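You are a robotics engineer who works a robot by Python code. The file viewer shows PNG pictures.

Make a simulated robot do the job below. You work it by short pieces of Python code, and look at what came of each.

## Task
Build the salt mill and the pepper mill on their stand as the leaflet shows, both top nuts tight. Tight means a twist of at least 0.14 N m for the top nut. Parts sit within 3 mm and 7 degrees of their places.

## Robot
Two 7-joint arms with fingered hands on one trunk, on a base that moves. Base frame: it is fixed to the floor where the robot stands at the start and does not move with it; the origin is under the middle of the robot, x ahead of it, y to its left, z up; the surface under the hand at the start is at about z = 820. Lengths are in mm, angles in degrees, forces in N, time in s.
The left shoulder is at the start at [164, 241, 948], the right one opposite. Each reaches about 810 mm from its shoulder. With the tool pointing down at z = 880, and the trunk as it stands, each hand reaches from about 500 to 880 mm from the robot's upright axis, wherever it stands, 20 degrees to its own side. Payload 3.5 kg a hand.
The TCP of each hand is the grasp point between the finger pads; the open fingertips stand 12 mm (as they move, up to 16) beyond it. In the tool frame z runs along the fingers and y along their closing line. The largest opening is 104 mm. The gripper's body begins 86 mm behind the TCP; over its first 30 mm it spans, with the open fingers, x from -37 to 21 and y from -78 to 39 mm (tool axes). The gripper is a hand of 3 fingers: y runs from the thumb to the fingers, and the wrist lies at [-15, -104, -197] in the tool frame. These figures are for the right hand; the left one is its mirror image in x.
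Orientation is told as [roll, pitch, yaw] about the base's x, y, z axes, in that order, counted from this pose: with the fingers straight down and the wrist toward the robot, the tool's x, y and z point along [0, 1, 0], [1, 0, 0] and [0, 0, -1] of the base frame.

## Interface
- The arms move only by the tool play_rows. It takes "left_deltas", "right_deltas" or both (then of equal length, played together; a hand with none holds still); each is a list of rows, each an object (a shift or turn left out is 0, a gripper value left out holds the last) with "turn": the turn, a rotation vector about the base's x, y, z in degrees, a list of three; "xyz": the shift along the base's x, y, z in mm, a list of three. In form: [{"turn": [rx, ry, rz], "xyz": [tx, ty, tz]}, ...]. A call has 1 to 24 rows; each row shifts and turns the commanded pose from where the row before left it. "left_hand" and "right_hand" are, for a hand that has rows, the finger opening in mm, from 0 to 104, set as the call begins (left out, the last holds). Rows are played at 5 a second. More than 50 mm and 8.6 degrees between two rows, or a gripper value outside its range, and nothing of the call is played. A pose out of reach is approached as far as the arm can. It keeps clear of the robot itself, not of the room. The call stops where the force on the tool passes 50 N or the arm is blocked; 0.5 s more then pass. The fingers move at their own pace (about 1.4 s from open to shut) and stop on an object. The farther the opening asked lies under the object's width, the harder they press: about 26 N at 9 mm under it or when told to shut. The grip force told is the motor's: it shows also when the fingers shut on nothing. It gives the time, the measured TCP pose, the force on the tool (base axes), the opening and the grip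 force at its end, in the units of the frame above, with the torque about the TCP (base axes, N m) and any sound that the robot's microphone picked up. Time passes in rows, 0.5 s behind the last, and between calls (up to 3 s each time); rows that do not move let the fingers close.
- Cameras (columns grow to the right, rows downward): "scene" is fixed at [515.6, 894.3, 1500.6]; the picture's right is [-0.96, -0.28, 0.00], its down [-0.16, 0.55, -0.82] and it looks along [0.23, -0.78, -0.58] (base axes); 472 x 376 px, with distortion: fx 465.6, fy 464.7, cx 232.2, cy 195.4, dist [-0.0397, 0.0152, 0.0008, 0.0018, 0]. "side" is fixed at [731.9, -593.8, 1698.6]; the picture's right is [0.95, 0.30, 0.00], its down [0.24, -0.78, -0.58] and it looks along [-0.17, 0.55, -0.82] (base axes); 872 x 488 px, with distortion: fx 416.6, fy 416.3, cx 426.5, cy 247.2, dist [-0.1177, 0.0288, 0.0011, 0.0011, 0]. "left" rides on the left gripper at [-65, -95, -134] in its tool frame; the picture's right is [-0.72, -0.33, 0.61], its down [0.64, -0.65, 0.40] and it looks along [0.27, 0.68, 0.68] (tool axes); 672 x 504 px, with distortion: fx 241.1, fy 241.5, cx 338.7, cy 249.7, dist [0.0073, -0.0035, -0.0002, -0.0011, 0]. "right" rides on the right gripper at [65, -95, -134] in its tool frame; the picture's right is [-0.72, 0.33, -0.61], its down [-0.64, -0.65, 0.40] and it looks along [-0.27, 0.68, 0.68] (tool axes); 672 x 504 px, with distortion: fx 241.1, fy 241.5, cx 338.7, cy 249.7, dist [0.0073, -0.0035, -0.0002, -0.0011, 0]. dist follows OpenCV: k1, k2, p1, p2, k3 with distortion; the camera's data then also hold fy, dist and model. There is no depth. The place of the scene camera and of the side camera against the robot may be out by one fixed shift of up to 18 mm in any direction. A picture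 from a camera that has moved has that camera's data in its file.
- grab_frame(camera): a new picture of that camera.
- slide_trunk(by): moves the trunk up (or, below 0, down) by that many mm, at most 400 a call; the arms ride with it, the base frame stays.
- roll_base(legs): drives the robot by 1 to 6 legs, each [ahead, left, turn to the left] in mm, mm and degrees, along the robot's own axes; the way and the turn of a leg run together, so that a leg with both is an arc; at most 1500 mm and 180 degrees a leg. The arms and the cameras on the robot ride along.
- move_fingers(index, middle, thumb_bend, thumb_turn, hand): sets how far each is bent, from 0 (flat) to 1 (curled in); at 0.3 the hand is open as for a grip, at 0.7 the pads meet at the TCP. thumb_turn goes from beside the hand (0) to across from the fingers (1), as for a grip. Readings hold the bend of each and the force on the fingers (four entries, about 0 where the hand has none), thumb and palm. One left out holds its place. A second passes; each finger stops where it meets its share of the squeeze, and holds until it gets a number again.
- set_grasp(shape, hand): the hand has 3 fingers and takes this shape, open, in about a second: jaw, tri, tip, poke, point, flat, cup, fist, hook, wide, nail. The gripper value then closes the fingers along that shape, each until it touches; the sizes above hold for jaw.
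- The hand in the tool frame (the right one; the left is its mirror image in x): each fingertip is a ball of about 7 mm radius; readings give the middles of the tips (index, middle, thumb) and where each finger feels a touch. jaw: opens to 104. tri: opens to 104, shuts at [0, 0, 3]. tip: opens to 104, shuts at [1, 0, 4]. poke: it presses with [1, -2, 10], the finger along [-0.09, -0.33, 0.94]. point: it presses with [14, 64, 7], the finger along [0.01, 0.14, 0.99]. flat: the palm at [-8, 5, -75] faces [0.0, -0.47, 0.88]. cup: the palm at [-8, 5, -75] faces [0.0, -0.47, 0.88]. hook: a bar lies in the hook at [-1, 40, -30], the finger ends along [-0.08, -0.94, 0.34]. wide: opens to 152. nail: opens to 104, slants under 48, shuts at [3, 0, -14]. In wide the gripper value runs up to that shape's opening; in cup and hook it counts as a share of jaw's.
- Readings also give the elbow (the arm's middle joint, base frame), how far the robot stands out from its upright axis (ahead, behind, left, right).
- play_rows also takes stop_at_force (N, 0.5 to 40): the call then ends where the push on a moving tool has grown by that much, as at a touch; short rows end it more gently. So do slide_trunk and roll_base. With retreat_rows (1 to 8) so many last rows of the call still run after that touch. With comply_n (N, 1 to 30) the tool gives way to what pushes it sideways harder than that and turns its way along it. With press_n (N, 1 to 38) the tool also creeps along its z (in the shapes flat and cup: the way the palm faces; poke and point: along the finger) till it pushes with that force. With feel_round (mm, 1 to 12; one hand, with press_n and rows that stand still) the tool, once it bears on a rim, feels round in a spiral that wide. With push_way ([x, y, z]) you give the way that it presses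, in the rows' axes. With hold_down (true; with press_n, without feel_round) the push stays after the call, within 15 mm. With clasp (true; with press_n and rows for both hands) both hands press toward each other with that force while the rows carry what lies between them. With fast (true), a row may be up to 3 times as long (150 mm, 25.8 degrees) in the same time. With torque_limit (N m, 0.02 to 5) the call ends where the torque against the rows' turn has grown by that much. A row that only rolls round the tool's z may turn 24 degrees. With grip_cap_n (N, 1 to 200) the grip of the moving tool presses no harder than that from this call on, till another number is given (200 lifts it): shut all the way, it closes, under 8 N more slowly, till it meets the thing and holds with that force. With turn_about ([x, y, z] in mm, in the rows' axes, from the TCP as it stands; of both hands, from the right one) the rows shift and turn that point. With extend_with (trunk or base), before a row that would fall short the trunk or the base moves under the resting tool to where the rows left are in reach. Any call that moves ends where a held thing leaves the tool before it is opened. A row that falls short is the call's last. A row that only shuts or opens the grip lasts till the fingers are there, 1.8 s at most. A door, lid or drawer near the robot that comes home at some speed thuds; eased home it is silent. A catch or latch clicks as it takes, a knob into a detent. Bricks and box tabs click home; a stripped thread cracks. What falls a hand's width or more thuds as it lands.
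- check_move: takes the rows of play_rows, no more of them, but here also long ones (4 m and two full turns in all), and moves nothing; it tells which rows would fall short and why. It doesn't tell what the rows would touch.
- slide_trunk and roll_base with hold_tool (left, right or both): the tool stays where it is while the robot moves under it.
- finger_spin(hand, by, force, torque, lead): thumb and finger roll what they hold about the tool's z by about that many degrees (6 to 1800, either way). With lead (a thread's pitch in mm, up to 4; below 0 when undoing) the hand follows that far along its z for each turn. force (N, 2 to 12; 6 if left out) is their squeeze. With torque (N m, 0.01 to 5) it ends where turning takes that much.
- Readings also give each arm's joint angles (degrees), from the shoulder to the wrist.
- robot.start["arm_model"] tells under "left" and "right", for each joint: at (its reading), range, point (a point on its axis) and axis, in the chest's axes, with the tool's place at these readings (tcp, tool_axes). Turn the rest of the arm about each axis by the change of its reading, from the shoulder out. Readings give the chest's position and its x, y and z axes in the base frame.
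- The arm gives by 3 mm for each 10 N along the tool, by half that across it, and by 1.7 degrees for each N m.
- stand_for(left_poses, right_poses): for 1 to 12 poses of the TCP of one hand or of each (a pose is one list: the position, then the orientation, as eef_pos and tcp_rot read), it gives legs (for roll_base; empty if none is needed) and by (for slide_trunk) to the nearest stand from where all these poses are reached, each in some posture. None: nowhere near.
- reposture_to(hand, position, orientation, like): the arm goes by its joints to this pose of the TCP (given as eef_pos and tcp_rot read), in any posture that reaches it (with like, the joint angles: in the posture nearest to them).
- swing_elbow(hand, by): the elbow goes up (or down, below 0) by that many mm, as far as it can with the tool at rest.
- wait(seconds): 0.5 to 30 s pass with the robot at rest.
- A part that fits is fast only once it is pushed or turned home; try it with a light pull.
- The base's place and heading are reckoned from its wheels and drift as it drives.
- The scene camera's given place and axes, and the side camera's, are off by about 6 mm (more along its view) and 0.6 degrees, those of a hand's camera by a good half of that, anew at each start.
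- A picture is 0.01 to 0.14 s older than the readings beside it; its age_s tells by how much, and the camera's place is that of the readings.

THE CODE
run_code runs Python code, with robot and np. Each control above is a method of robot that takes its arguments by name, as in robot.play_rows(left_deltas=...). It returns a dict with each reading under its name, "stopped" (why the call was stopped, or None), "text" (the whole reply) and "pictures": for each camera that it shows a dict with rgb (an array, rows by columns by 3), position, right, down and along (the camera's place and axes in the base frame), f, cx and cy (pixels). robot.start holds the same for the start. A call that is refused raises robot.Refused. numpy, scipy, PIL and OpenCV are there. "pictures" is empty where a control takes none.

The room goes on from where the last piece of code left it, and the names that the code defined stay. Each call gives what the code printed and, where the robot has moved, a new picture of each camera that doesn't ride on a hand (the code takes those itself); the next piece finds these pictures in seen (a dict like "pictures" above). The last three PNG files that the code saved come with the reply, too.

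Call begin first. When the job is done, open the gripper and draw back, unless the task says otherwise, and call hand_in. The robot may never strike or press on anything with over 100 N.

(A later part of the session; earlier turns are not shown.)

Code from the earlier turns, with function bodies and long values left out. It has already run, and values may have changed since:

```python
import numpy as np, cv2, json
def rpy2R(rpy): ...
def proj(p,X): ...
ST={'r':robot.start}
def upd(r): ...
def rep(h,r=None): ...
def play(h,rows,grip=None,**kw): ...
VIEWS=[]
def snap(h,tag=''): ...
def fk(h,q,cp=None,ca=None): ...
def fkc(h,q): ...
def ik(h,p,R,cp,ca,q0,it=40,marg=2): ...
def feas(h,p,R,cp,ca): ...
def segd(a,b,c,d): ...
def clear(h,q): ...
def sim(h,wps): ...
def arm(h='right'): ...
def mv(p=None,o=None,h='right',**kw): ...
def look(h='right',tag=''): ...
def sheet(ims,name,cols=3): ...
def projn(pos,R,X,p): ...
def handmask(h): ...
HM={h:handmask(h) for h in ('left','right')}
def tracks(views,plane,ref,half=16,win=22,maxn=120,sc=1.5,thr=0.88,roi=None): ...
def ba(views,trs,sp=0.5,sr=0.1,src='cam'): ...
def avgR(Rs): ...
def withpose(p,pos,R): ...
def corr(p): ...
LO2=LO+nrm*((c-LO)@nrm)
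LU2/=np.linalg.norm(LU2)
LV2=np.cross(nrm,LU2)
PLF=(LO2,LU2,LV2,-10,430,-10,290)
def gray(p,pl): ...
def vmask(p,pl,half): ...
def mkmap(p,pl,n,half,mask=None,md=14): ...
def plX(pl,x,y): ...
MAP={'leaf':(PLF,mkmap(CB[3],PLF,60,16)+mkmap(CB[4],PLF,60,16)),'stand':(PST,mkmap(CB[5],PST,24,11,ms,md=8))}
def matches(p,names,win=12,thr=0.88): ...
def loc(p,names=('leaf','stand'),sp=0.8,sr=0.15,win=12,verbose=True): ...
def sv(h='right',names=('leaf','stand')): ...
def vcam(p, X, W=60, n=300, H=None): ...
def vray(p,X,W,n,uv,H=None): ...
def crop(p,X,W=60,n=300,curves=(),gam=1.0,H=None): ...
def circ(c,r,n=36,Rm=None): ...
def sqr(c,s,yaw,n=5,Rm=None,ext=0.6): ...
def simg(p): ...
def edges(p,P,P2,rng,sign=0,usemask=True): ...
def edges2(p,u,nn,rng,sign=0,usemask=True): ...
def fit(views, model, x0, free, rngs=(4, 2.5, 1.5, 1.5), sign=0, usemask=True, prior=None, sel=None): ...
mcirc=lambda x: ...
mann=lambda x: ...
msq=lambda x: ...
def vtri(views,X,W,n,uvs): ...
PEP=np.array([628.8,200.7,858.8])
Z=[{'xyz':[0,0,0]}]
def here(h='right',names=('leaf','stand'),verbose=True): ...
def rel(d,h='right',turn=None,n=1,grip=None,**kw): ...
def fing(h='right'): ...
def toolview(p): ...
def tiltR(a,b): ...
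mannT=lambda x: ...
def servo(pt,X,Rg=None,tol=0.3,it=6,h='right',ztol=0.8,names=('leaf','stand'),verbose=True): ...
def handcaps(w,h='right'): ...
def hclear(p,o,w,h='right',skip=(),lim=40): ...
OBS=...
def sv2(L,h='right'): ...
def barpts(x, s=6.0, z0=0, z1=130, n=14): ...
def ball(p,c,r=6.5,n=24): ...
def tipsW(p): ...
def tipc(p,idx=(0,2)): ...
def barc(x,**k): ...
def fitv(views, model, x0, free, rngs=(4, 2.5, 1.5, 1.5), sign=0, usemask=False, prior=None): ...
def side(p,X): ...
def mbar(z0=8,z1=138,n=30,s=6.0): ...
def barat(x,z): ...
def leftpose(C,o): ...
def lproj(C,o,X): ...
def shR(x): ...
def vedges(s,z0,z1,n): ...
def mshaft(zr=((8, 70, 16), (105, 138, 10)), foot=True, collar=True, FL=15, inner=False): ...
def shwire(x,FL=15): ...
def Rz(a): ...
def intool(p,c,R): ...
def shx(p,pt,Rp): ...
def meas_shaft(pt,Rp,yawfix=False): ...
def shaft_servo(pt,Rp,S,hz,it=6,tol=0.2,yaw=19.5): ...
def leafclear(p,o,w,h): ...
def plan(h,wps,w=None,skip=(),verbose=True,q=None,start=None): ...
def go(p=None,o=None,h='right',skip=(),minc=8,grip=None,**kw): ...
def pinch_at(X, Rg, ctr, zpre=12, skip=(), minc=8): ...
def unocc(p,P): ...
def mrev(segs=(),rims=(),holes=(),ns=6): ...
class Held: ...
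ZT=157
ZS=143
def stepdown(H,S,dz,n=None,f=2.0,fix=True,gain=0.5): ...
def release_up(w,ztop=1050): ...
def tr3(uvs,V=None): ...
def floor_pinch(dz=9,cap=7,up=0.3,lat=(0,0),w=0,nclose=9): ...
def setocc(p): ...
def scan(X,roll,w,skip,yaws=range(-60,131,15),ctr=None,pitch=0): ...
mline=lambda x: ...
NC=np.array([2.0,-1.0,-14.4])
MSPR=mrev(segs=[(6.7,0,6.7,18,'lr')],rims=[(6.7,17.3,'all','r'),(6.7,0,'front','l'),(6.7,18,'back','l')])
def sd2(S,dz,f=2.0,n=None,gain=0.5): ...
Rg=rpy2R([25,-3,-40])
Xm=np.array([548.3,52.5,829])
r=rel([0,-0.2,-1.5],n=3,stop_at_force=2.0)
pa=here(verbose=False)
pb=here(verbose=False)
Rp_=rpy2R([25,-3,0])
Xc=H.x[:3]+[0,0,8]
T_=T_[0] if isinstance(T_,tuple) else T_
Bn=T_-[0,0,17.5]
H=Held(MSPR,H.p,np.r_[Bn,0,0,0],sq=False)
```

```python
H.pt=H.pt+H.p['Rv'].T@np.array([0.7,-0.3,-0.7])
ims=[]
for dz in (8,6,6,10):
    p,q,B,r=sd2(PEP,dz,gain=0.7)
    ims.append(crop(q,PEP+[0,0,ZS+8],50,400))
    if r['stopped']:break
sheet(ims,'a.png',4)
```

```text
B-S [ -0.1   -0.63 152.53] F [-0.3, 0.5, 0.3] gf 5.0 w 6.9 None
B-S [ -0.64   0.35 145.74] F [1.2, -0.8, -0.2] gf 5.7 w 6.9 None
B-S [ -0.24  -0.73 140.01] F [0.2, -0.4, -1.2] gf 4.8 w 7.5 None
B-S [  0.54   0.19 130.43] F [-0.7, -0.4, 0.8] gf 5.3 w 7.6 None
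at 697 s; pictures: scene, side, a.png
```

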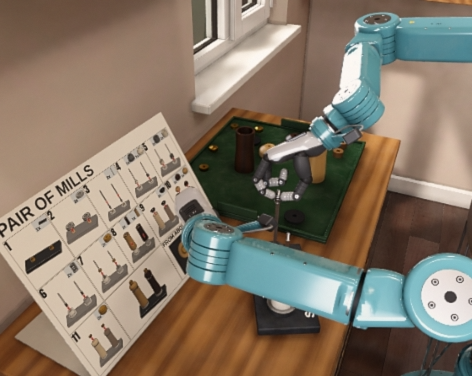

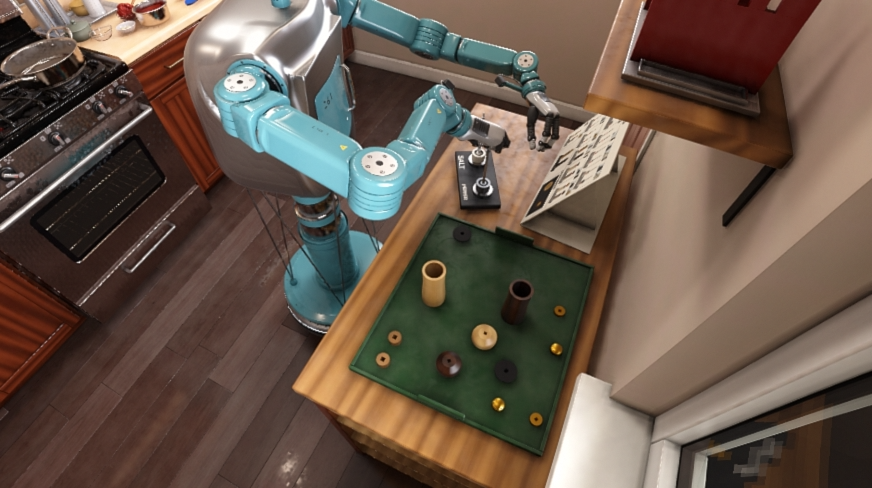

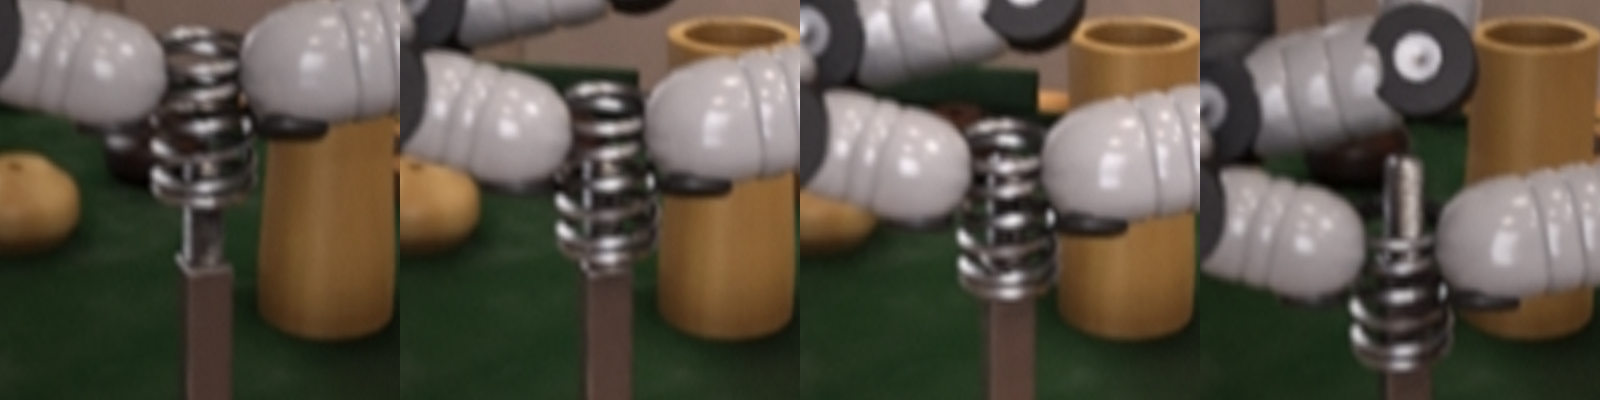

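```python
ims=[]
for dz in (10,20,25,25,20,7,3.5):
    p,q,B,r=sd2(PEP,dz,f=2.5,n=max(4,int(dz//4)))
    ims.append(crop(q,B+[0,0,8],60,400,gam=0.8))
    if r['stopped']:break
fing()
sheet(ims,'a.png',4)
```

```text
B-S [ -0.13  -0.24 120.68] F [-0.8, -0.6, -0.1] gf 4.9 w 7.6 None
B-S [ -0.     0.41 100.74] F [0.3, 1.2, -0.2] gf 5.1 w 7.6 None
B-S [-0.12  0.16 75.82] F [-0.6, 0.1, 0.3] gf 4.8 w 7.6 None
B-S [ 0.01  0.42 50.6 ] F [0.0, 0.3, -1.1] gf 5.3 w 7.6 None
B-S [ 0.33  1.1  30.53] F [0.8, 0.2, 0.1] gf 5.0 w 7.6 None
B-S [ 0.12  0.19 23.51] F [-0.1, -0.2, 0.3] gf 5.2 w 7.6 None
B-S [ 0.17  0.3  19.86] F [0.0, -0.4, -0.4] gf 4.7 w 7.6 None
w 7.6 gf 5.5 ff [5.2, 0.0, 0.1, 0.0, 5.2, 0.0] tips [[4.5, 9.4, -12.7], [-7.7, -3.6, -55.9], [2.9, -13.9, -15.5]] ['right_touch: [[2.2, 4.5, -13.4], -, [1.9, -7.4, -15.2]]']
at 714 s; pictures: scene, side, a.png
```

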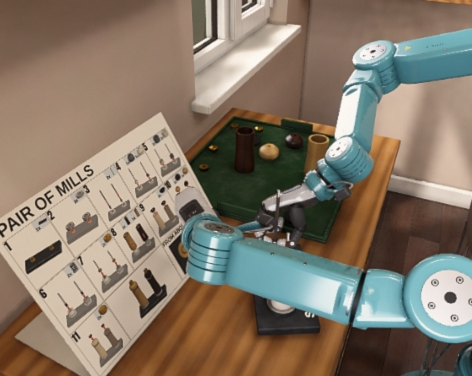

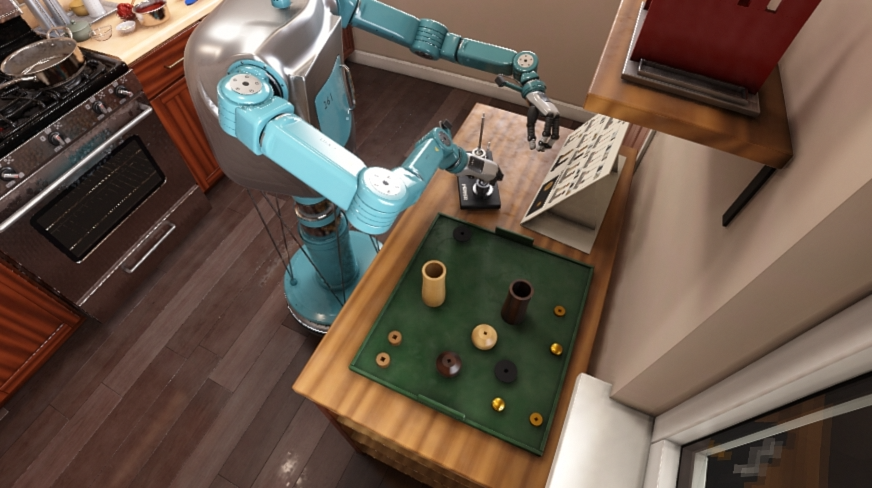

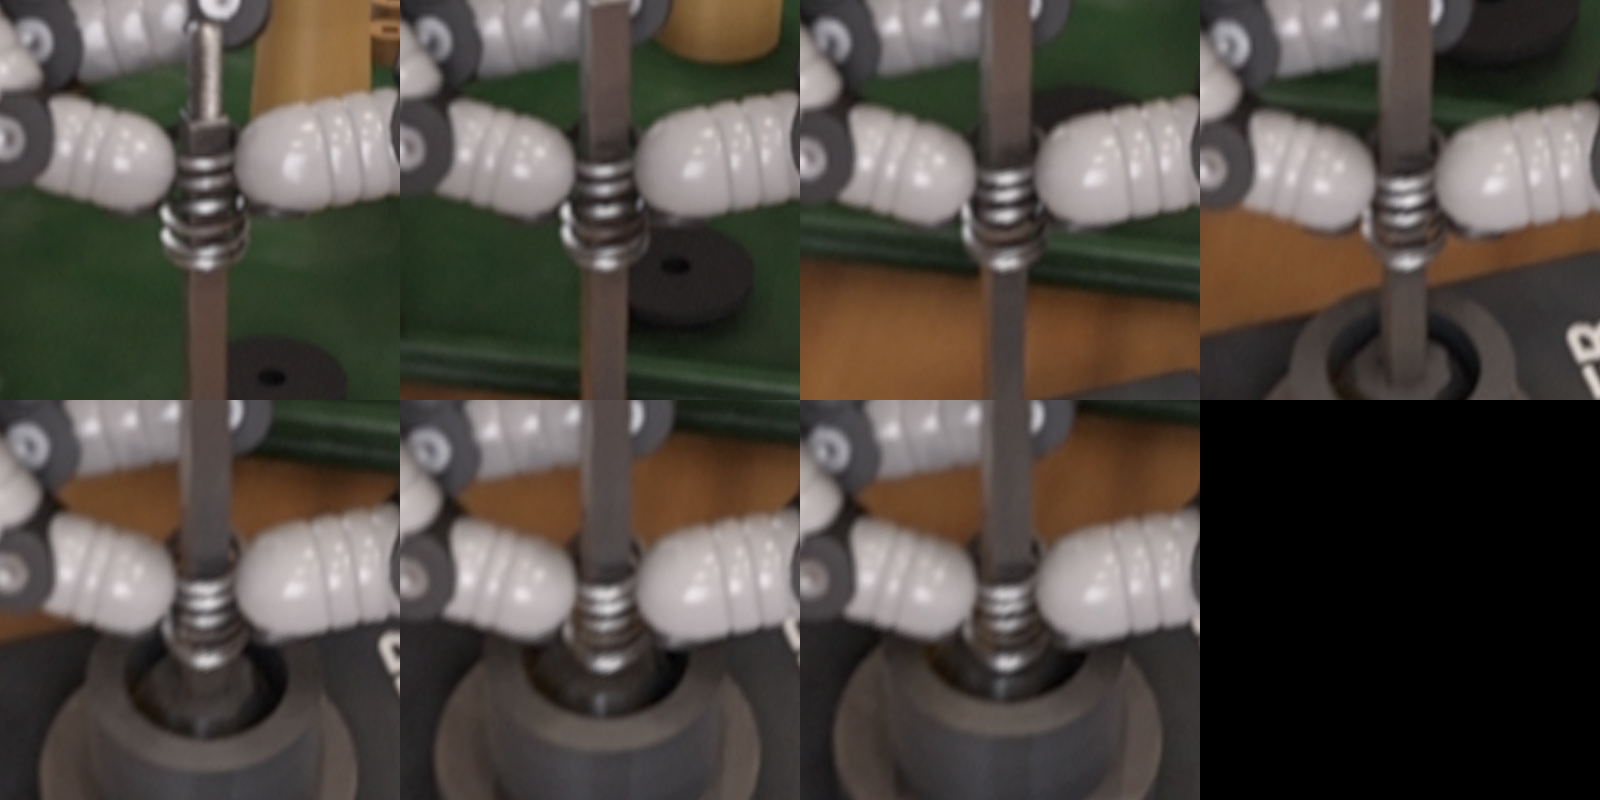

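```python
release_up(26,1040)
p=here();q=loc(snap('left'))
sheet([crop(p,PEP+[0,0,22],70,450,gam=.8),crop(q,PEP+[0,0,22],70,450,gam=.8)],'a.png',2)
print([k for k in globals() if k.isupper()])
import os;print(sorted(f for f in os.listdir('.') if f.endswith('png')))
```

```text
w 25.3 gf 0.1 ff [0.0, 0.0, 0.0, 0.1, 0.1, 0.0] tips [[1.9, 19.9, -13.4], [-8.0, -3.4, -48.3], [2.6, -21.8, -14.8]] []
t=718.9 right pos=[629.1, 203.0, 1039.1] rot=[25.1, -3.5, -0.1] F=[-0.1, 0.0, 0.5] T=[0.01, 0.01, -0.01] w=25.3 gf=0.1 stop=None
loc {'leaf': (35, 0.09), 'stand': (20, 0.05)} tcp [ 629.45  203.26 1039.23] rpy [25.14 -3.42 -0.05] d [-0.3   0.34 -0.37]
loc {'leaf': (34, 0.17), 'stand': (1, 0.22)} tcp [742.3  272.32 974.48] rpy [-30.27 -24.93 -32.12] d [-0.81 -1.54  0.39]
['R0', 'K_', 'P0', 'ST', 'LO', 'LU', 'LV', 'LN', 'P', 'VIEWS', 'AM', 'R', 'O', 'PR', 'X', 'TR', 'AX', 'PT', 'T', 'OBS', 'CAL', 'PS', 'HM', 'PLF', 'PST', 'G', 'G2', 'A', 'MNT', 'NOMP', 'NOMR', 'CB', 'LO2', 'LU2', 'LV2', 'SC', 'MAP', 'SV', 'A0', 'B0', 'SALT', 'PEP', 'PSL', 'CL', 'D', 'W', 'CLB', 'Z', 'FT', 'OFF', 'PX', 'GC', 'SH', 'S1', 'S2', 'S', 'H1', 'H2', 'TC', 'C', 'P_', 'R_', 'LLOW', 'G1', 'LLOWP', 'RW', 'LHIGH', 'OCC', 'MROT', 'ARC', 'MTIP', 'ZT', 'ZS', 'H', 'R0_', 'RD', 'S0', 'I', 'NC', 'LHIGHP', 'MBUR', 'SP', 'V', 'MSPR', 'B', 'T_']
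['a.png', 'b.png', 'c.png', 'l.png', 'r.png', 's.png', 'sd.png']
at 719 s; pictures: scene, side, a.png
```

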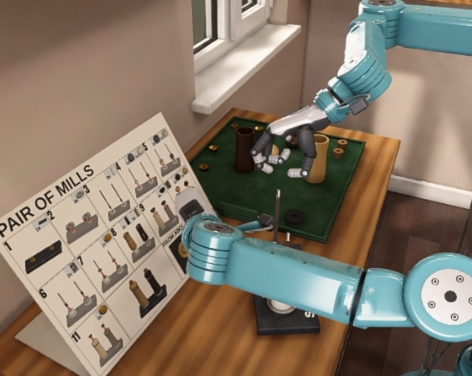

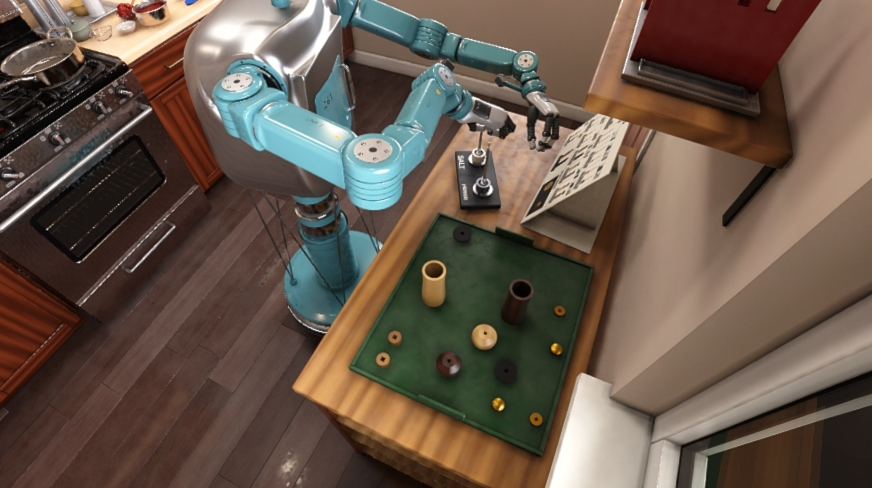

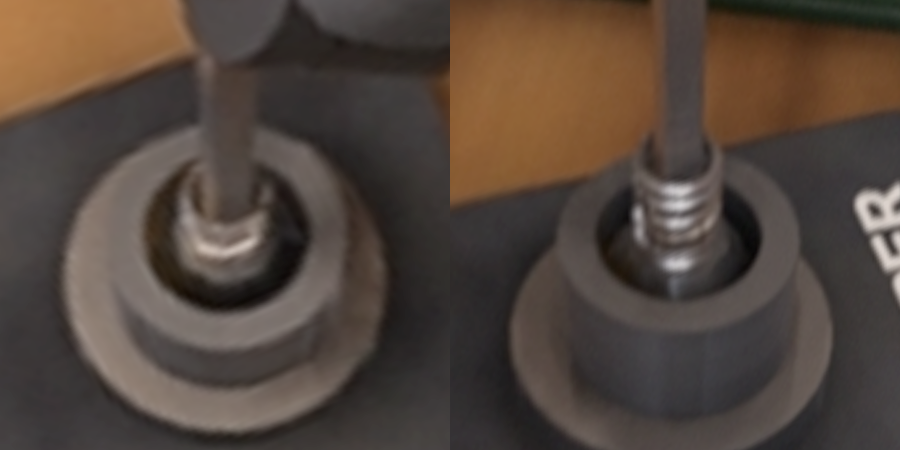

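```python
print(LO2,LU2,LV2)
print(type(VIEWS),len(VIEWS)); print(type(PLF), type(MAP), MAP.keys() if isinstance(MAP,dict) else '')
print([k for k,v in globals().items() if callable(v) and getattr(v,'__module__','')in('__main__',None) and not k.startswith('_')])
```

```text
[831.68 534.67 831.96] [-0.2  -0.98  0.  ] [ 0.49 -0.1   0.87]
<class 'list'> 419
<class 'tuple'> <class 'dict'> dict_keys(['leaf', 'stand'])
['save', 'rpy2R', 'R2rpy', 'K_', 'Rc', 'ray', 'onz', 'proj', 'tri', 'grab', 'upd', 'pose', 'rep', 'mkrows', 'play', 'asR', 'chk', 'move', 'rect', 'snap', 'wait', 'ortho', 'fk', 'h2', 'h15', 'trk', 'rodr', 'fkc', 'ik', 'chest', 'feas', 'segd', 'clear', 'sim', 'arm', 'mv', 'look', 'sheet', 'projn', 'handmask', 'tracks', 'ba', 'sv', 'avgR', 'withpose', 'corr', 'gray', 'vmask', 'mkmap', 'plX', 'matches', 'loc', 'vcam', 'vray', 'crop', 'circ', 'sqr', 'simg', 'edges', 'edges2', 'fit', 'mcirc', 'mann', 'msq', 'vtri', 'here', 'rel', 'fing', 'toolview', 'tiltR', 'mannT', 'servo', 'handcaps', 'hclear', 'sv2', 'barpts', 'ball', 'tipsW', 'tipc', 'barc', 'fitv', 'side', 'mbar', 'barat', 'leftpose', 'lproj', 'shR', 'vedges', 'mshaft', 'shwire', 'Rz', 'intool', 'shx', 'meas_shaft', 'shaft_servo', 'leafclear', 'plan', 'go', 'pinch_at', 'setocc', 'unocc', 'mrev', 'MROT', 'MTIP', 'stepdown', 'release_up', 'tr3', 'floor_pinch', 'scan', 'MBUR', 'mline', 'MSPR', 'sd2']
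at 719 s; pictures: none, as the robot has not moved
```

```python
def leafpanel(u0,u1,v0,v1,sc=4,k=1):
    Cn=LO2+LU2*(u0+u1)/2+LV2*(v0+v1)/2;best=[]
    for p in VIEWS:
        if 'Rt' not in p: continue
        cs=np.array([LO2+LU2*u+LV2*v for u in(u0,u1) for v in (v0,v1)])
        if ((cs-p['position'])@p['along']).min()<30:continue
        uv=proj(p,cs)
        if uv.min()<0 or uv[:,0].max()>671 or uv[:,1].max()>503:continue
        hm=HM[p['hand']] if isinstance(HM,dict) else None
        m=np.zeros((504,672),'u1');cv2.fillConvexPoly(m,uv[[0,1,3,2]].astype(int),1)
        occ=(m*(hm>0)).sum()/m.sum() if hm is not None else 0
        if occ>0.02:continue
        n=np.cross(LU2,LV2);d=Cn-p['position'];a=abs(d@n)/np.linalg.norm(d)**3
        best.append((a,p))
    best.sort(key=lambda t:-t[0]);out=[]
    for a,p in best[:k]:
        U,V_=np.meshgrid(np.arange(u0,u1,1/sc),np.arange(v1,v0,-1/sc));P=LO2+U[...,None]*LU2+V_[...,None]*LV2
        uv=proj(corr(p),P.reshape(-1,3)).reshape(*U.shape,2).astype('f4');out.append(cv2.remap(p['rgb'],uv[...,0],uv[...,1],cv2.INTER_CUBIC))
    return out
print(type(HM), HM.keys() if isinstance(HM,dict) else None)
ims=[]
for (u0,u1,v0,v1) in [(80,180,85,185),(165,265,85,185),(250,350,85,185),(335,435,85,185),(0,100,0,100),(90,260,0,100)]:
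    o=leafpanel(u0,u1,v0,v1,sc=5)
    if o:ims.append(o[0][:,:600])
sheet(ims,'a.png',3)
```

```text
<class 'dict'> dict_keys(['left', 'right'])
Traceback (most recent call last):
  File "code129", line 23, in <module>
    o=leafpanel(u0,u1,v0,v1,sc=5)
  File "code129", line 11, in leafpanel
    occ=(m*(hm>0)).sum()/m.sum() if hm is not None else 0
         ~^^~~~~~
ValueError: operands could not be broadcast together with shapes (504,672) (504,672,3)
at 719 s; pictures: none, as the robot has not moved
```

```python
def leafpanel(u0,u1,v0,v1,sc=4,k=1):
    Cn=LO2+LU2*(u0+u1)/2+LV2*(v0+v1)/2;best=[]
    for p in VIEWS[:120]:
        if 'Rt' not in p: continue
        cs=np.array([LO2+LU2*u+LV2*v for u in(u0,u1) for v in (v0,v1)])
        if ((cs-p['position'])@p['along']).min()<30:continue
        uv=proj(p,cs)
        if uv.min()<0 or uv[:,0].max()>671 or uv[:,1].max()>503:continue
        n=np.cross(LU2,LV2);d=Cn-p['position'];a=abs(d@n)/np.linalg.norm(d)**3
        U,V_=np.meshgrid(np.linspace(u0,u1,20),np.linspace(v1,v0,20));P=LO2+U[...,None]*LU2+V_[...,None]*LV2
        w=proj(p,P.reshape(-1,3)).astype(int);c=p['rgb'][w[:,1],w[:,0]].astype(float)
        frac=((c[:,0]>150)&(c[:,0]>c[:,2]+12)).mean()
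        best.append((a*min(frac,0.6)**4,p))
    best.sort(key=lambda t:-t[0]);out=[]
    for a,p in best[:k]:
        U,V_=np.meshgrid(np.arange(u0,u1,1/sc),np.arange(v1,v0,-1/sc));P=LO2+U[...,None]*LU2+V_[...,None]*LV2
        uv=proj(corr(p),P.reshape(-1,3)).reshape(*U.shape,2).astype('f4');out.append(cv2.remap(p['rgb'],uv[...,0],uv[...,1],cv2.INTER_CUBIC))
    return out
ims=[]
for (u0,u1,v0,v1) in [(80,180,95,205),(165,265,95,205),(250,350,95,205),(335,435,95,205),(0,100,0,110),(120,240,0,110)]:
    o=leafpanel(u0,u1,v0,v1,sc=5)
    if o:ims.append(o[0][:,:600])
sheet(ims,'a.png',3)
```

```text
at 719 s; pictures: a.png
```

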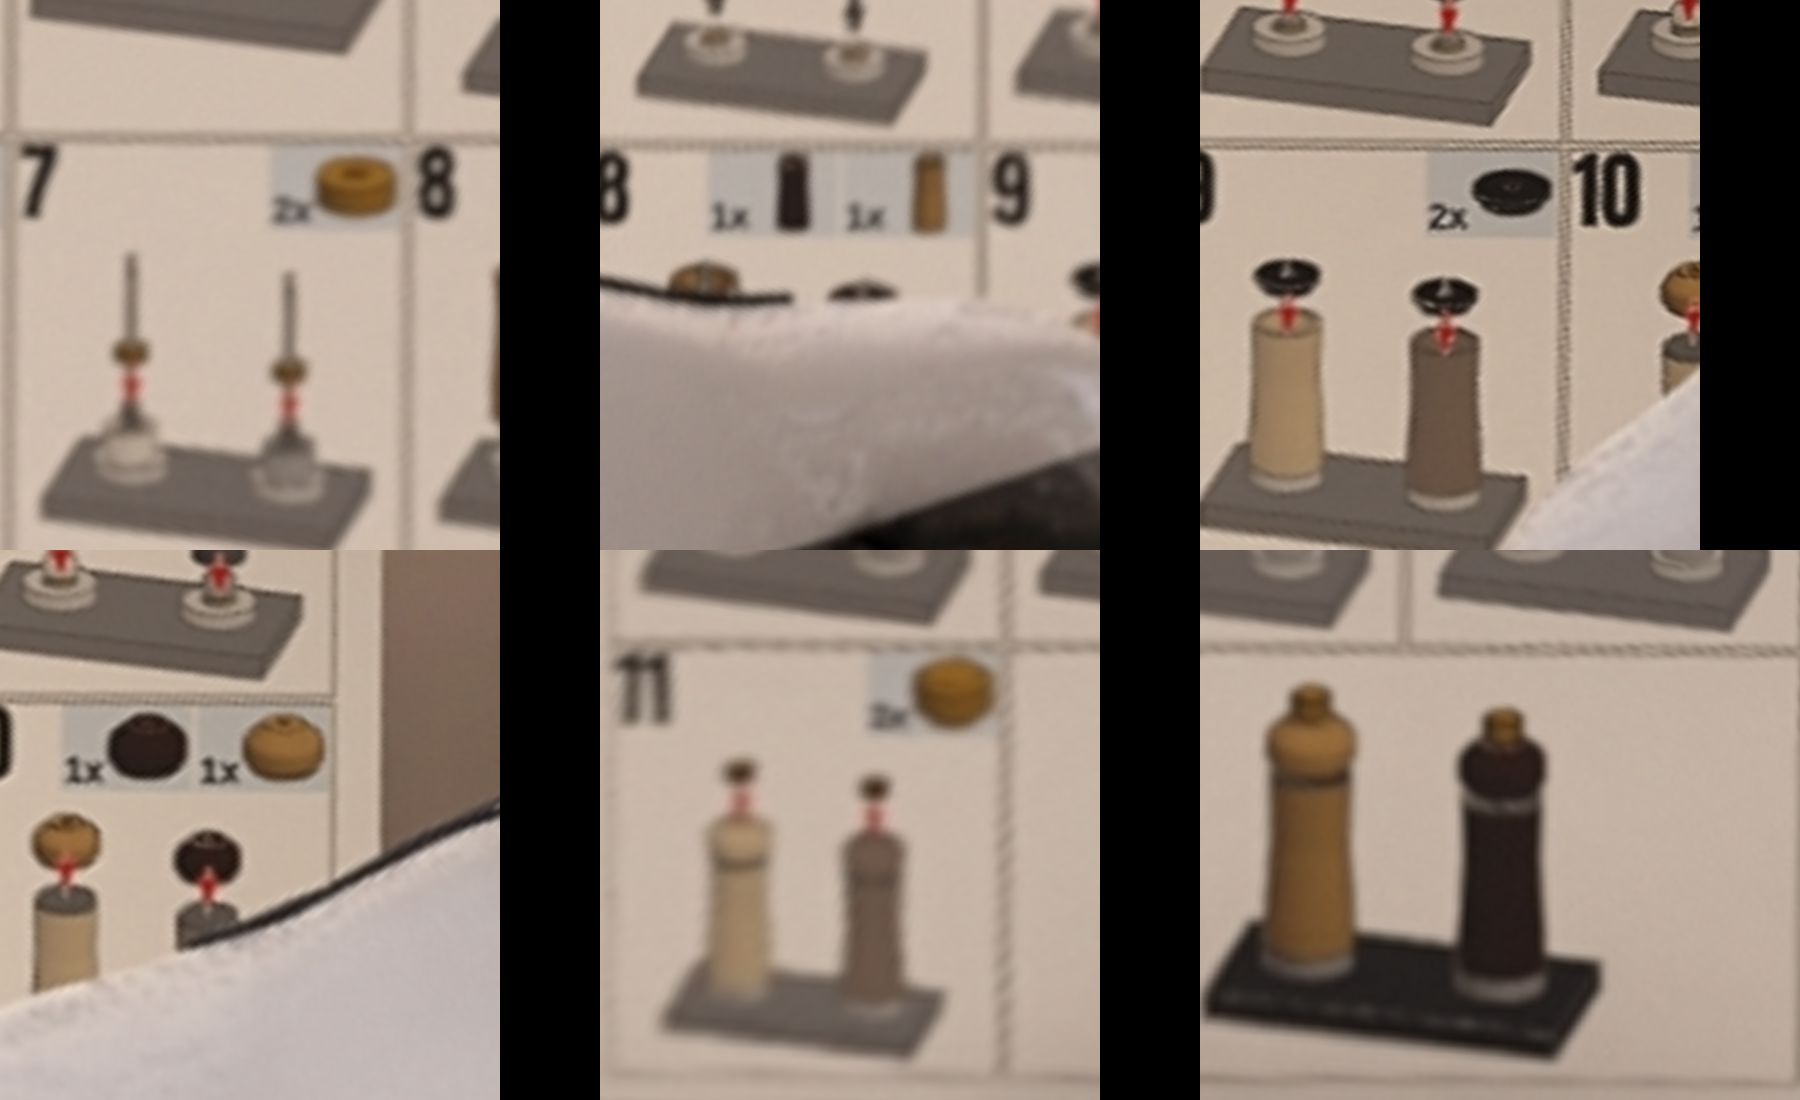

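```python
go([620,100,1050],[20,0,0])
upd(robot.slide_trunk(by=-180,hold_tool='both'));rep('right');rep('left');print(ST['r']['chest position'])
print('wash1');scan([883,-100.4,836],22,36,('wash1',),yaws=range(-75,91,15),ctr=NC,pitch=-3)
print('wash2');scan([867,-349,836],22,36,('wash2',),yaws=range(-75,91,15),ctr=NC,pitch=-3)
```

```text
go right [621.4, 100.3, 1049.0] [20.4, 0.1, 0.0] F=[0.1, -0.3, -0.8] clr=18 elbow=[465.6, -258.2, 1236.6] w=25.3
t=723.7 right pos=[620.9, 99.7, 1049.6] rot=[20.2, 0.1, -0.2] F=[-0.3, 0.7, -0.2] T=[0.0, 0.0, 0.01] w=25.3 gf=0.0 stop=None
t=723.7 left pos=[741.8, 274.3, 975.0] rot=[-30.3, -25.1, -32.0] F=[0.7, 0.1, 0.0] T=[0.01, -0.03, 0.0] w=10.3 gf=0.0 stop=None
[212.0, 152.4, 1055.1]
wash1
-75 ik 0 [103  36 -95  70  45 -88 131] elb [ 556 -187 1031] {'bodyD': (14, 6)} {'bodyL': 1}
-60 ik 0 [102  43 -94  79  43 -78 120] elb [ 540 -223 1029] {'bodyD': (-2, 7)} {'bodyL': -1, 'bodyD': -5}
-45 ik 0 [100  49 -92  82  44 -67 107] elb [ 523 -250 1027] {'bodyD': (-25, 7)} {'bodyL': 0, 'bodyD': -29}
-30 ik 0 [ 99  54 -90  82  50 -54  90] elb [ 510 -268 1024] {'bodyD': (-43, 7)} {'bodyL': 5, 'bodyD': -51}
-15 ik 0 [ 98  55 -88  77  64 -44  65] elb [ 503 -276 1023] {'bodyD': (-43, 7)} {'bodyD': -53}
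0 ik 0 [ 97  54 -86  68  87 -40  30] elb [ 506 -272 1020] {'bodyD': (-32, 7)} {'bodyD': -33}
15 ik 0 [ 95  50 -81  54 108 -47  -4] elb [ 521 -252 1013] {'bodyD': (-8, 7)} {'bodyD': -12}
30 ik 0 [ 96  38 -75  27 119 -65 -35] elb [ 551 -196 1013] {'bodyD': (-1, 8)} {'bodyL': 6, 'bodyD': 4}
45 ik 29 [ 96  36 -73  24 121 -75 -48] elb [ 554 -188 1014] {'bodyD': (0, 8)} {'bodyL': 3, 'bodyD': -12}
60 ik 57 [ 97  37 -72  27 121 -82 -56] elb [ 553 -192 1016] {'bodyD': (16, 8)} {'bodyL': 7, 'bodyD': -28}
75 ik 86 [ 99  34 -72  24 119 -93 -67] elb [ 558 -179 1024] {} {'bodyL': 8, 'bodyD': -42}
90 ik 111 [ 104   23  -73    4  114 -106  -85] elb [ 573 -123 1045] {} {'bodyD': -48}
wash2
-75 ik 0 [101  62 -94  65  47 -66 109] elb [ 482 -300 1033] {'sill7': (17, 0), 'sill8': (16, 0), 'sill9': (19, 0)} {}
-60 ik 0 [100  67 -93  67  52 -54  93] elb [ 462 -317 1034] {'sill6': (14, 0), 'sill7': (11, 0), 'sill8': (13, 0), 'sill9': (14, 1), 'sill10': (18, 1)} {}
-45 ik 0 [100  69 -92  64  65 -43  70] elb [ 451 -326 1033] {'nut2': (15, 5), 'sill5': (14, 0), 'sill6': (10, 0), 'sill7': (9, 0), 'sill8': (7, 1), 'sill9': (10, 1), 'sill10': (17, 1)} {}
-30 ik 0 [ 98  68 -90  56  89 -37  35] elb [ 454 -323 1030] {'nut2': (11, 5), 'sill4': (16, 0), 'sill5': (10, 0), 'sill6': (6, 1), 'sill7': (3, 1), 'sill8': (5, 1), 'sill9': (11, 1), 'sill10': (14, 3)} {}
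-15 ik 0 [ 96  63 -85  38 115 -44  -4] elb [ 476 -304 1023] {'nut2': (10, 5), 'sill4': (13, 0), 'sill5': (6, 1), 'sill6': (1, 1), 'sill7': (2, 1), 'sill8': (3, 3), 'sill9': (5, 3), 'sill10': (10, 3), 'sill11': (16, 3)} {}
0 ik 19 [ 97  48 -77   5 126 -64 -38] elb [ 526 -245 1021] {'nut2': (13, 5), 'sill3': (16, 1), 'sill4': (8, 1), 'sill5': (2, 1), 'sill6': (1, 1), 'sill7': (-1, 3), 'sill8': (0, 3), 'sill9': (1, 3), 'sill10': (5, 3), 'sill11': (10, 6), 'sill12': (18, 6)} {}
15 ik 50 [ 94  57 -74  24 126 -68 -42] elb [ 495 -284 1018] {'sill3': (12, 1), 'sill4': (5, 1), 'sill5': (3, 1), 'sill6': (-3, 3), 'sill7': (-5, 3), 'sill8': (-5, 3), 'sill9': (-3, 6), 'sill10': (0, 6), 'sill11': (8, 6), 'sill12': (16, 6)} {}
30 ik 79 [ 94  58 -70  27 124 -76 -50] elb [ 492 -288 1019] {'sill2': (18, 1), 'sill3': (11, 1), 'sill4': (4, 3), 'sill5': (-3, 3), 'sill6': (-7, 3), 'sill7': (-10, 3), 'sill8': (-10, 6), 'sill9': (-6, 6), 'sill10': (0, 6), 'sill11': (7, 6), 'sill12': (14, 6)} {}
45 ik 115 [101  47 -69   4 117 -94 -69] elb [ 530 -241 1041] {'sill2': (16, 3), 'sill3': (6, 3), 'sill4': (0, 3), 'sill5': (-6, 3), 'sill6': (-12, 6), 'sill7': (-14, 6), 'sill8': (-12, 6), 'sill9': (-7, 6), 'sill10': (-2, 6), 'sill11': (1, 6), 'sill12': (5, 7), 'sill13': (2, 7), 'sill14': (2, 7), 'sill15': (4, 7), 'sill16': (9, 7), 'sill17': (14, 7)} {}
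60 ik 142 [ 104   46  -67    4  111 -103  -79] elb [ 533 -236 1053] {'sill2': (12, 3), 'sill3': (3, 3), 'sill4': (-5, 3), 'sill5': (-12, 6), 'sill6': (-16, 6), 'sill7': (-15, 6), 'sill8': (-14, 6), 'sill9': (-12, 6), 'sill10': (-10, 6), 'sill11': (-10, 7), 'sill12': (-15, 7), 'sill13': (-18, 7), 'sill14': (-17, 7), 'sill15': (-13, 7), 'sill16': (-8, 7), 'sill17': (-1, 7), 'sill18': (4, 7)} {}
75 ik 165 [ 107   44  -67    4  104 -111  -89] elb [ 537 -229 1064] {'sill1': (17, 3), 'sill2': (7, 3), 'sill3': (-2, 6), 'sill4': (-10, 6), 'sill5': (-15, 6), 'sill6': (-16, 6), 'sill7': (-18, 6), 'sill8': (-20, 6), 'sill9': (-21, 6), 'sill10': (-23, 6), 'sill11': (-27, 7), 'sill12': (-30, 7), 'sill13': (-30, 7), 'sill14': (-27, 7), 'sill15': (-20, 7), 'sill16': (-12, 7), 'sill17': (-3, 7), 'sill18': (5, 7)} {}
90 ik 169 [ 108   42  -70    4   99 -113 -101] elb [ 541 -220 1069] {'sill1': (12, 6), 'sill2': (2, 6), 'sill3': (-5, 6), 'sill4': (-11, 6), 'sill5': (-16, 6), 'sill6': (-20, 6), 'sill7': (-25, 6), 'sill8': (-29, 6), 'sill9': (-29, 6), 'sill10': (-29, 6), 'sill11': (-30, 7), 'sill12': (-30, 7), 'sill13': (-27, 7), 'sill14': (-18, 7), 'sill15': (-8, 7), 'sill16': (1, 7), 'sill17': (11, 7)} {}
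at 724 s; pictures: scene, side
```

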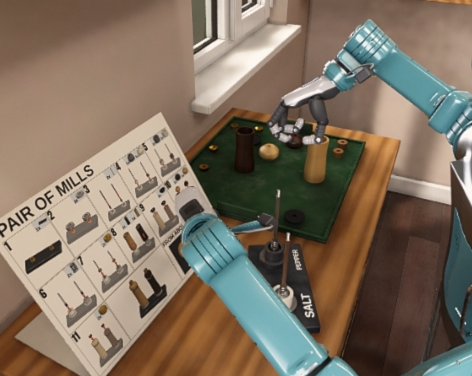

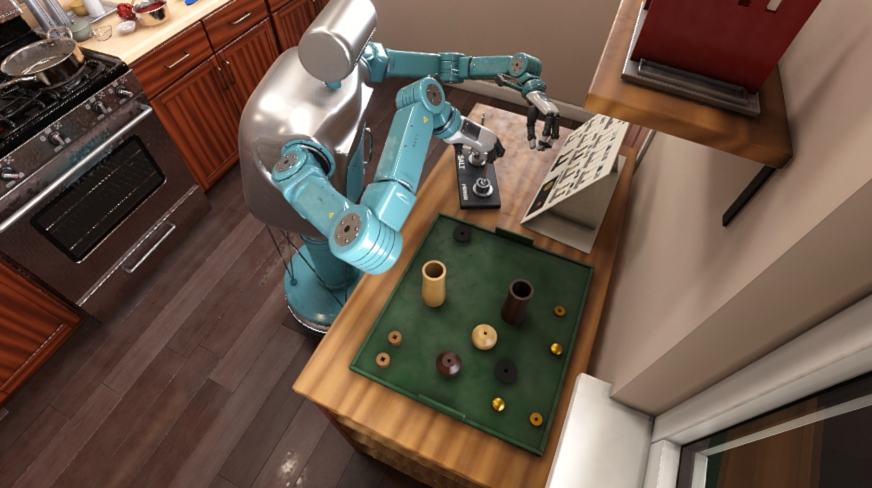

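```python
def scan2(X,w,skip,oris,dzs=(0,),ctr=NC):
    r=ST['r'];ca=np.array(r['chest axes']).T
    for dz in dzs:
        cp=np.array(r['chest position'])+[0,0,dz]
        for o in oris:
            R=rpy2R(o);P=np.array(X)-R@ctr;q,e=ik('right',P,R,cp,ca,r['right_joint angles'],60)
            c=hclear(P,R,w,skip=skip,lim=20);x,R_,pts,_=fk('right',q);mn={}
            for k,(ox,oy,oz,rad) in OBS.items():
                for a,b,r_ in [(pts[1],pts[3],62),(pts[3],pts[5],58),(pts[5],pts[6],48)]:
                    Pp=a+(b-a)*np.linspace(0,1,15)[:,None];d=np.hypot(np.maximum(np.hypot(Pp[:,0]-ox,Pp[:,1]-oy)-rad,0),np.maximum(Pp[:,2]-oz,0)).min()-r_
                    mn[k]=min(mn.get(k,1e9),int(d))
            print(dz,o,'ik',round(e),np.round(q).astype(int),'elb',np.round(pts[3]).astype(int),c,{k:v for k,v in mn.items() if v<40},'leaf',int(leafclear(P,R,w,'right')))
scan2([883,-100.4,836],36,('wash1',),[[22,-3,y] for y in(-100,-90,-80,-70)]+[[18,0,-80]],dzs=(0,80,130))
print([ (j['range']) for j in robot.start['arm_model']['right']['joints']] if 'joints' in robot.start['arm_model']['right'] else robot.start['arm_model']['right'].keys())
```

```text
0 [22, -3, -100] ik 0 [103  20 -96  44  50 -98 141] elb [ 574 -106 1028] {'bodyD': (17, 6)} {'bodyL': 25} leaf 43
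0 [22, -3, -90] ik 0 [103  27 -96  57  48 -95 138] elb [ 569 -144 1030] {'bodyD': (16, 6)} {'bodyL': 22} leaf 59
0 [22, -3, -80] ik 0 [103  33 -95  67  46 -90 133] elb [ 561 -174 1031] {'bodyD': (16, 6)} {'bodyL': 19, 'bodyD': 28} leaf 65
0 [22, -3, -70] ik 0 [102  39 -95  74  44 -85 127] elb [ 551 -200 1030] {'bodyD': (12, 6)} {'bodyL': 16, 'bodyD': 12} leaf 74
0 [18, 0, -80] ik 0 [104  32 -95  62  51 -90 128] elb [ 563 -167 1035] {} {'bodyL': 26, 'bodyD': 28} leaf 68
80 [22, -3, -100] ik 0 [ 94  15 -96  33  48 -89 142] elb [569 -79 984] {'bodyD': (17, 6)} {'bodyL': 1} leaf 43
80 [22, -3, -90] ik 0 [ 94  24 -96  50  45 -87 141] elb [ 566 -126  988] {'bodyD': (16, 6)} {'bodyL': -20, 'bodyD': 34} leaf 59
80 [22, -3, -80] ik 0 [ 94  30 -96  60  42 -83 137] elb [ 560 -159  990] {'bodyD': (16, 6)} {'bodyL': -28, 'bodyD': 24} leaf 65
80 [22, -3, -70] ik 0 [ 94  36 -96  68  39 -78 132] elb [ 551 -186  992] {'bodyD': (12, 6)} {'bodyL': -35, 'bodyD': 11} leaf 74
80 [18, 0, -80] ik 0 [ 95  29 -96  56  48 -82 132] elb [ 562 -153  995] {} {'bodyL': -21, 'bodyD': 16} leaf 68
130 [22, -3, -100] ik 3 [ 88   5 -95  11  47 -77 137] elb [555 -27 953] {'bodyD': (17, 6)} {'bodyL': 39, 'lid1': 29} leaf 43
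130 [22, -3, -90] ik 0 [ 89  19 -96  40  43 -80 141] elb [ 561 -102  960] {'bodyD': (16, 6)} {'bodyL': -25} leaf 59
130 [22, -3, -80] ik 0 [ 89  26 -97  52  40 -77 139] elb [ 557 -141  963] {'bodyD': (16, 6)} {'bodyL': -51, 'bodyD': 27} leaf 65
130 [22, -3, -70] ik 0 [ 89  32 -97  61  37 -72 134] elb [ 550 -170  966] {'bodyD': (12, 6)} {'bodyL': -58, 'bodyD': 11} leaf 74
130 [18, 0, -80] ik 0 [ 90  25 -96  48  46 -76 132] elb [ 560 -134  968] {} {'bodyL': -45, 'bodyD': 21, 'wash1': 31} leaf 68
dict_keys(['at', 'range', 'point', 'axis', 'slides', 'tcp', 'tool_axes'])
at 724 s; pictures: none, as the robot has not moved
```

```python
upd(robot.slide_trunk(by=80,hold_tool='both'));print(ST['r']['chest position'],robot.start['arm_model']['right']['range'])
Rg=rpy2R([21,-2,-85]);XW1=np.array([883,-100.4,828.3])
go([740,20,1040],[21,-2,-45],grip=36)
go([860,-70,1000],Rg)
VW=[]
for P_ in ([860,-70,930],[885,-60,900],[905,-90,890]):
    go(P_,Rg);sv2(VW)
sheet([crop(p,XW1+[0,0,8],50,450) for p in VW]+[VW[-1]['rgb'][::1,::1]],'a.png',2)
```

```text
[182.0, 147.8, 1134.2] [[-66.0, 170.0], [-23.0, 147.0], [-147.0, 147.0], [2.0, 144.0], [-164.0, 164.0], [-115.0, 115.0], [-172.0, 172.0]]
go right [740.5, 20.5, 1038.4] [21.1, -1.9, -44.7] F=[0.4, -0.3, -0.1] clr=98 elbow=[509.3, -226.1, 1183.7] w=36.0
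go right [860.2, -71.6, 1002.0] [20.6, -2.0, -85.2] F=[-0.3, 0.1, -0.2] clr=67 elbow=[540.6, -130.1, 1163.7] w=36.0
go right [861.0, -67.6, 928.9] [21.2, -2.1, -85.2] F=[0.0, -0.3, 0.5] clr=30 elbow=[541.2, -131.9, 1128.9] w=36.0
go right [884.1, -59.3, 899.4] [20.6, -2.4, -84.9] F=[0.1, 0.5, 0.5] clr=23 elbow=[545.0, -86.3, 1107.9] w=36.0
go right [903.7, -90.8, 891.2] [21.2, -1.8, -84.8] F=[-0.1, 0.6, -0.1] clr=35 elbow=[545.1, -68.0, 1100.3] w=36.0
at 733 s; pictures: scene, side, a.png
```

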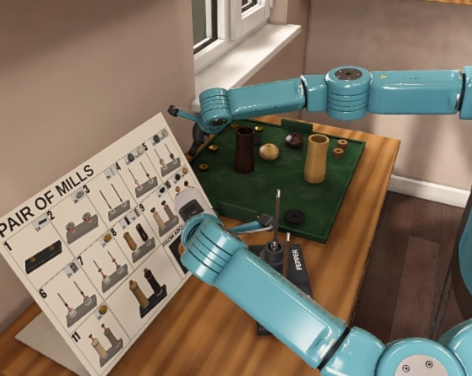

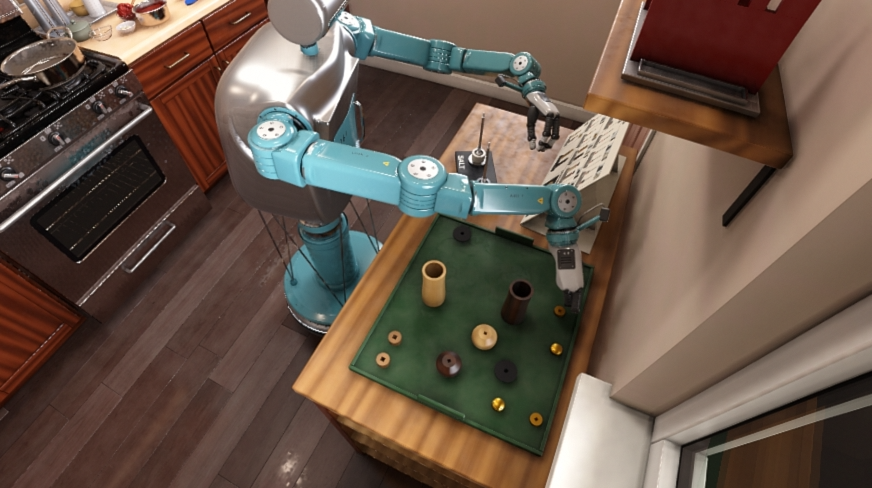

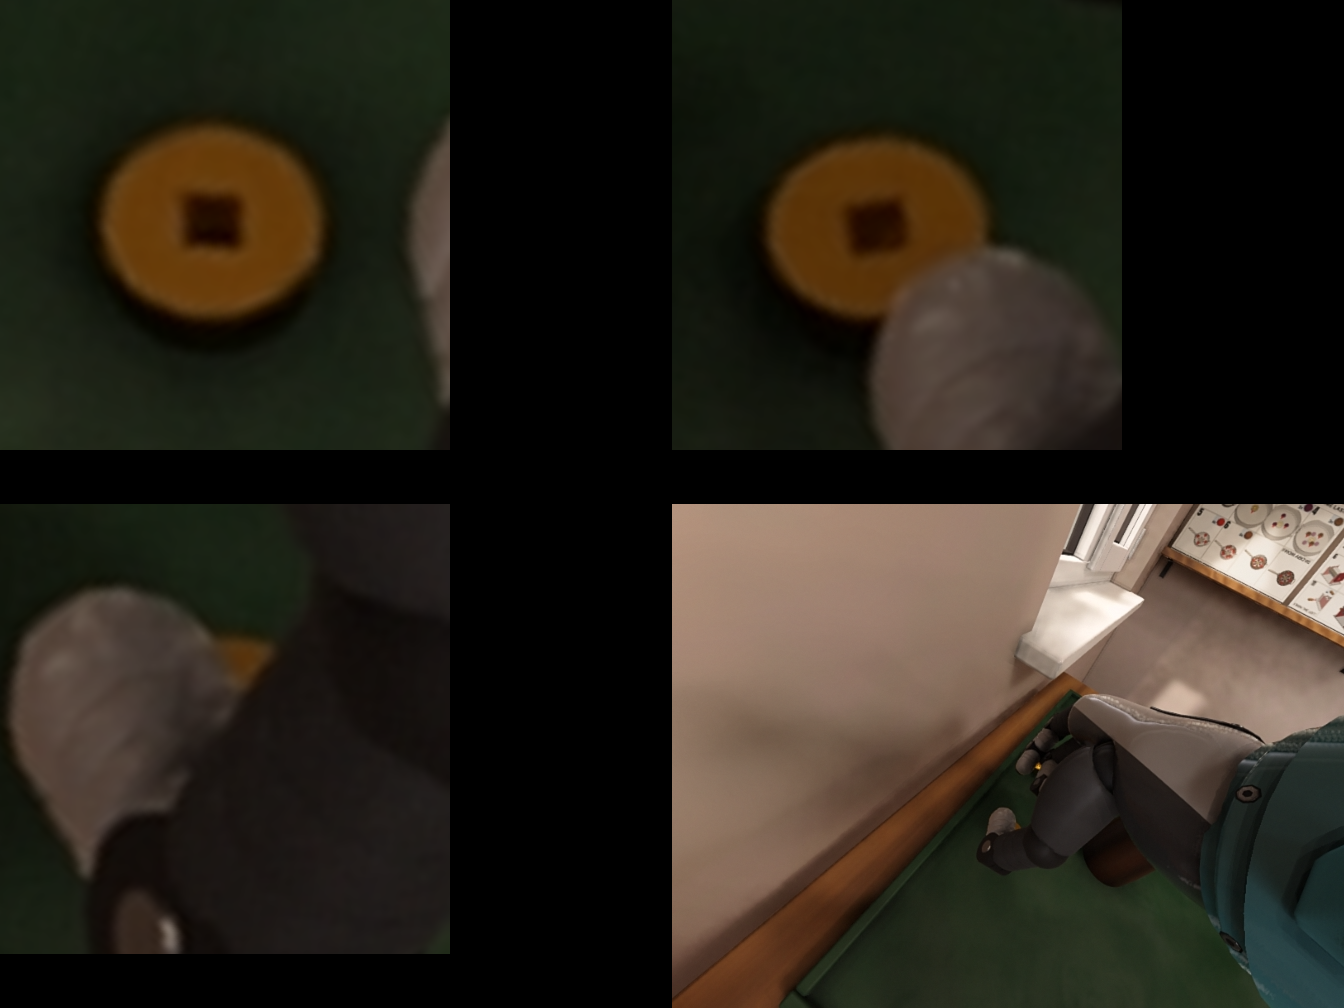

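```python
VW=VW[:1]
for P_ in ([865,-70,880],[868,-100,885],[880,-45,870]):
    go(P_,Rg);sv2(VW)
x,e,n=fit(VW,mcirc,[884,-101,839,12.5],range(4),rngs=(6,4,2.5,1.5));print(x,e,n)
best=None
for y0 in (0,22,45,67):
    xs,e,n=fit(VW,msq,[*x[:3],6.6,y0],[0,1,3,4],rngs=(2.5,1.5,1.5),sign=1);print(xs,e,n)
    if best is None or e<best[1]:best=(xs,e)
xs=best[0]
sheet([crop(p,x[:3],40,400,c) for c in ([],[circ(x[:3],x[3]),sqr(xs[:3],xs[3],xs[4]),circ(np.r_[x[:2],828.5],x[3])]) for p in VW],'a.png',4)
```

```text
go right [865.3, -70.8, 880.4] [20.9, -2.1, -84.8] F=[-0.4, 0.1, 0.2] clr=19 elbow=[542.5, -122.2, 1101.2] w=36.0
go right [867.3, -100.0, 885.4] [20.8, -1.9, -85.4] F=[1.8, -0.1, -0.5] clr=10 elbow=[539.4, -140.5, 1106.2] w=36.0
go right [879.3, -44.7, 870.5] [21.2, -2.0, -84.8] F=[-0.6, -1.1, -0.7] clr=9 elbow=[544.9, -76.4, 1092.9] w=36.0
[883.46 -98.79 838.83  12.26] 0.1411666936545633 40
[883.88 -98.78 838.83   5.54   2.9 ] 0.03961512721908481 2
[887.7  -97.97 838.83  -2.    23.31] 0.08768598337807819 2
[888.03 -97.4  838.83  -2.9   45.87] 0.043415393122231694 2
[882.84 -97.75 838.83   6.48  67.05] 0.001769170257482884 2
at 737 s; pictures: scene, side, a.png
```

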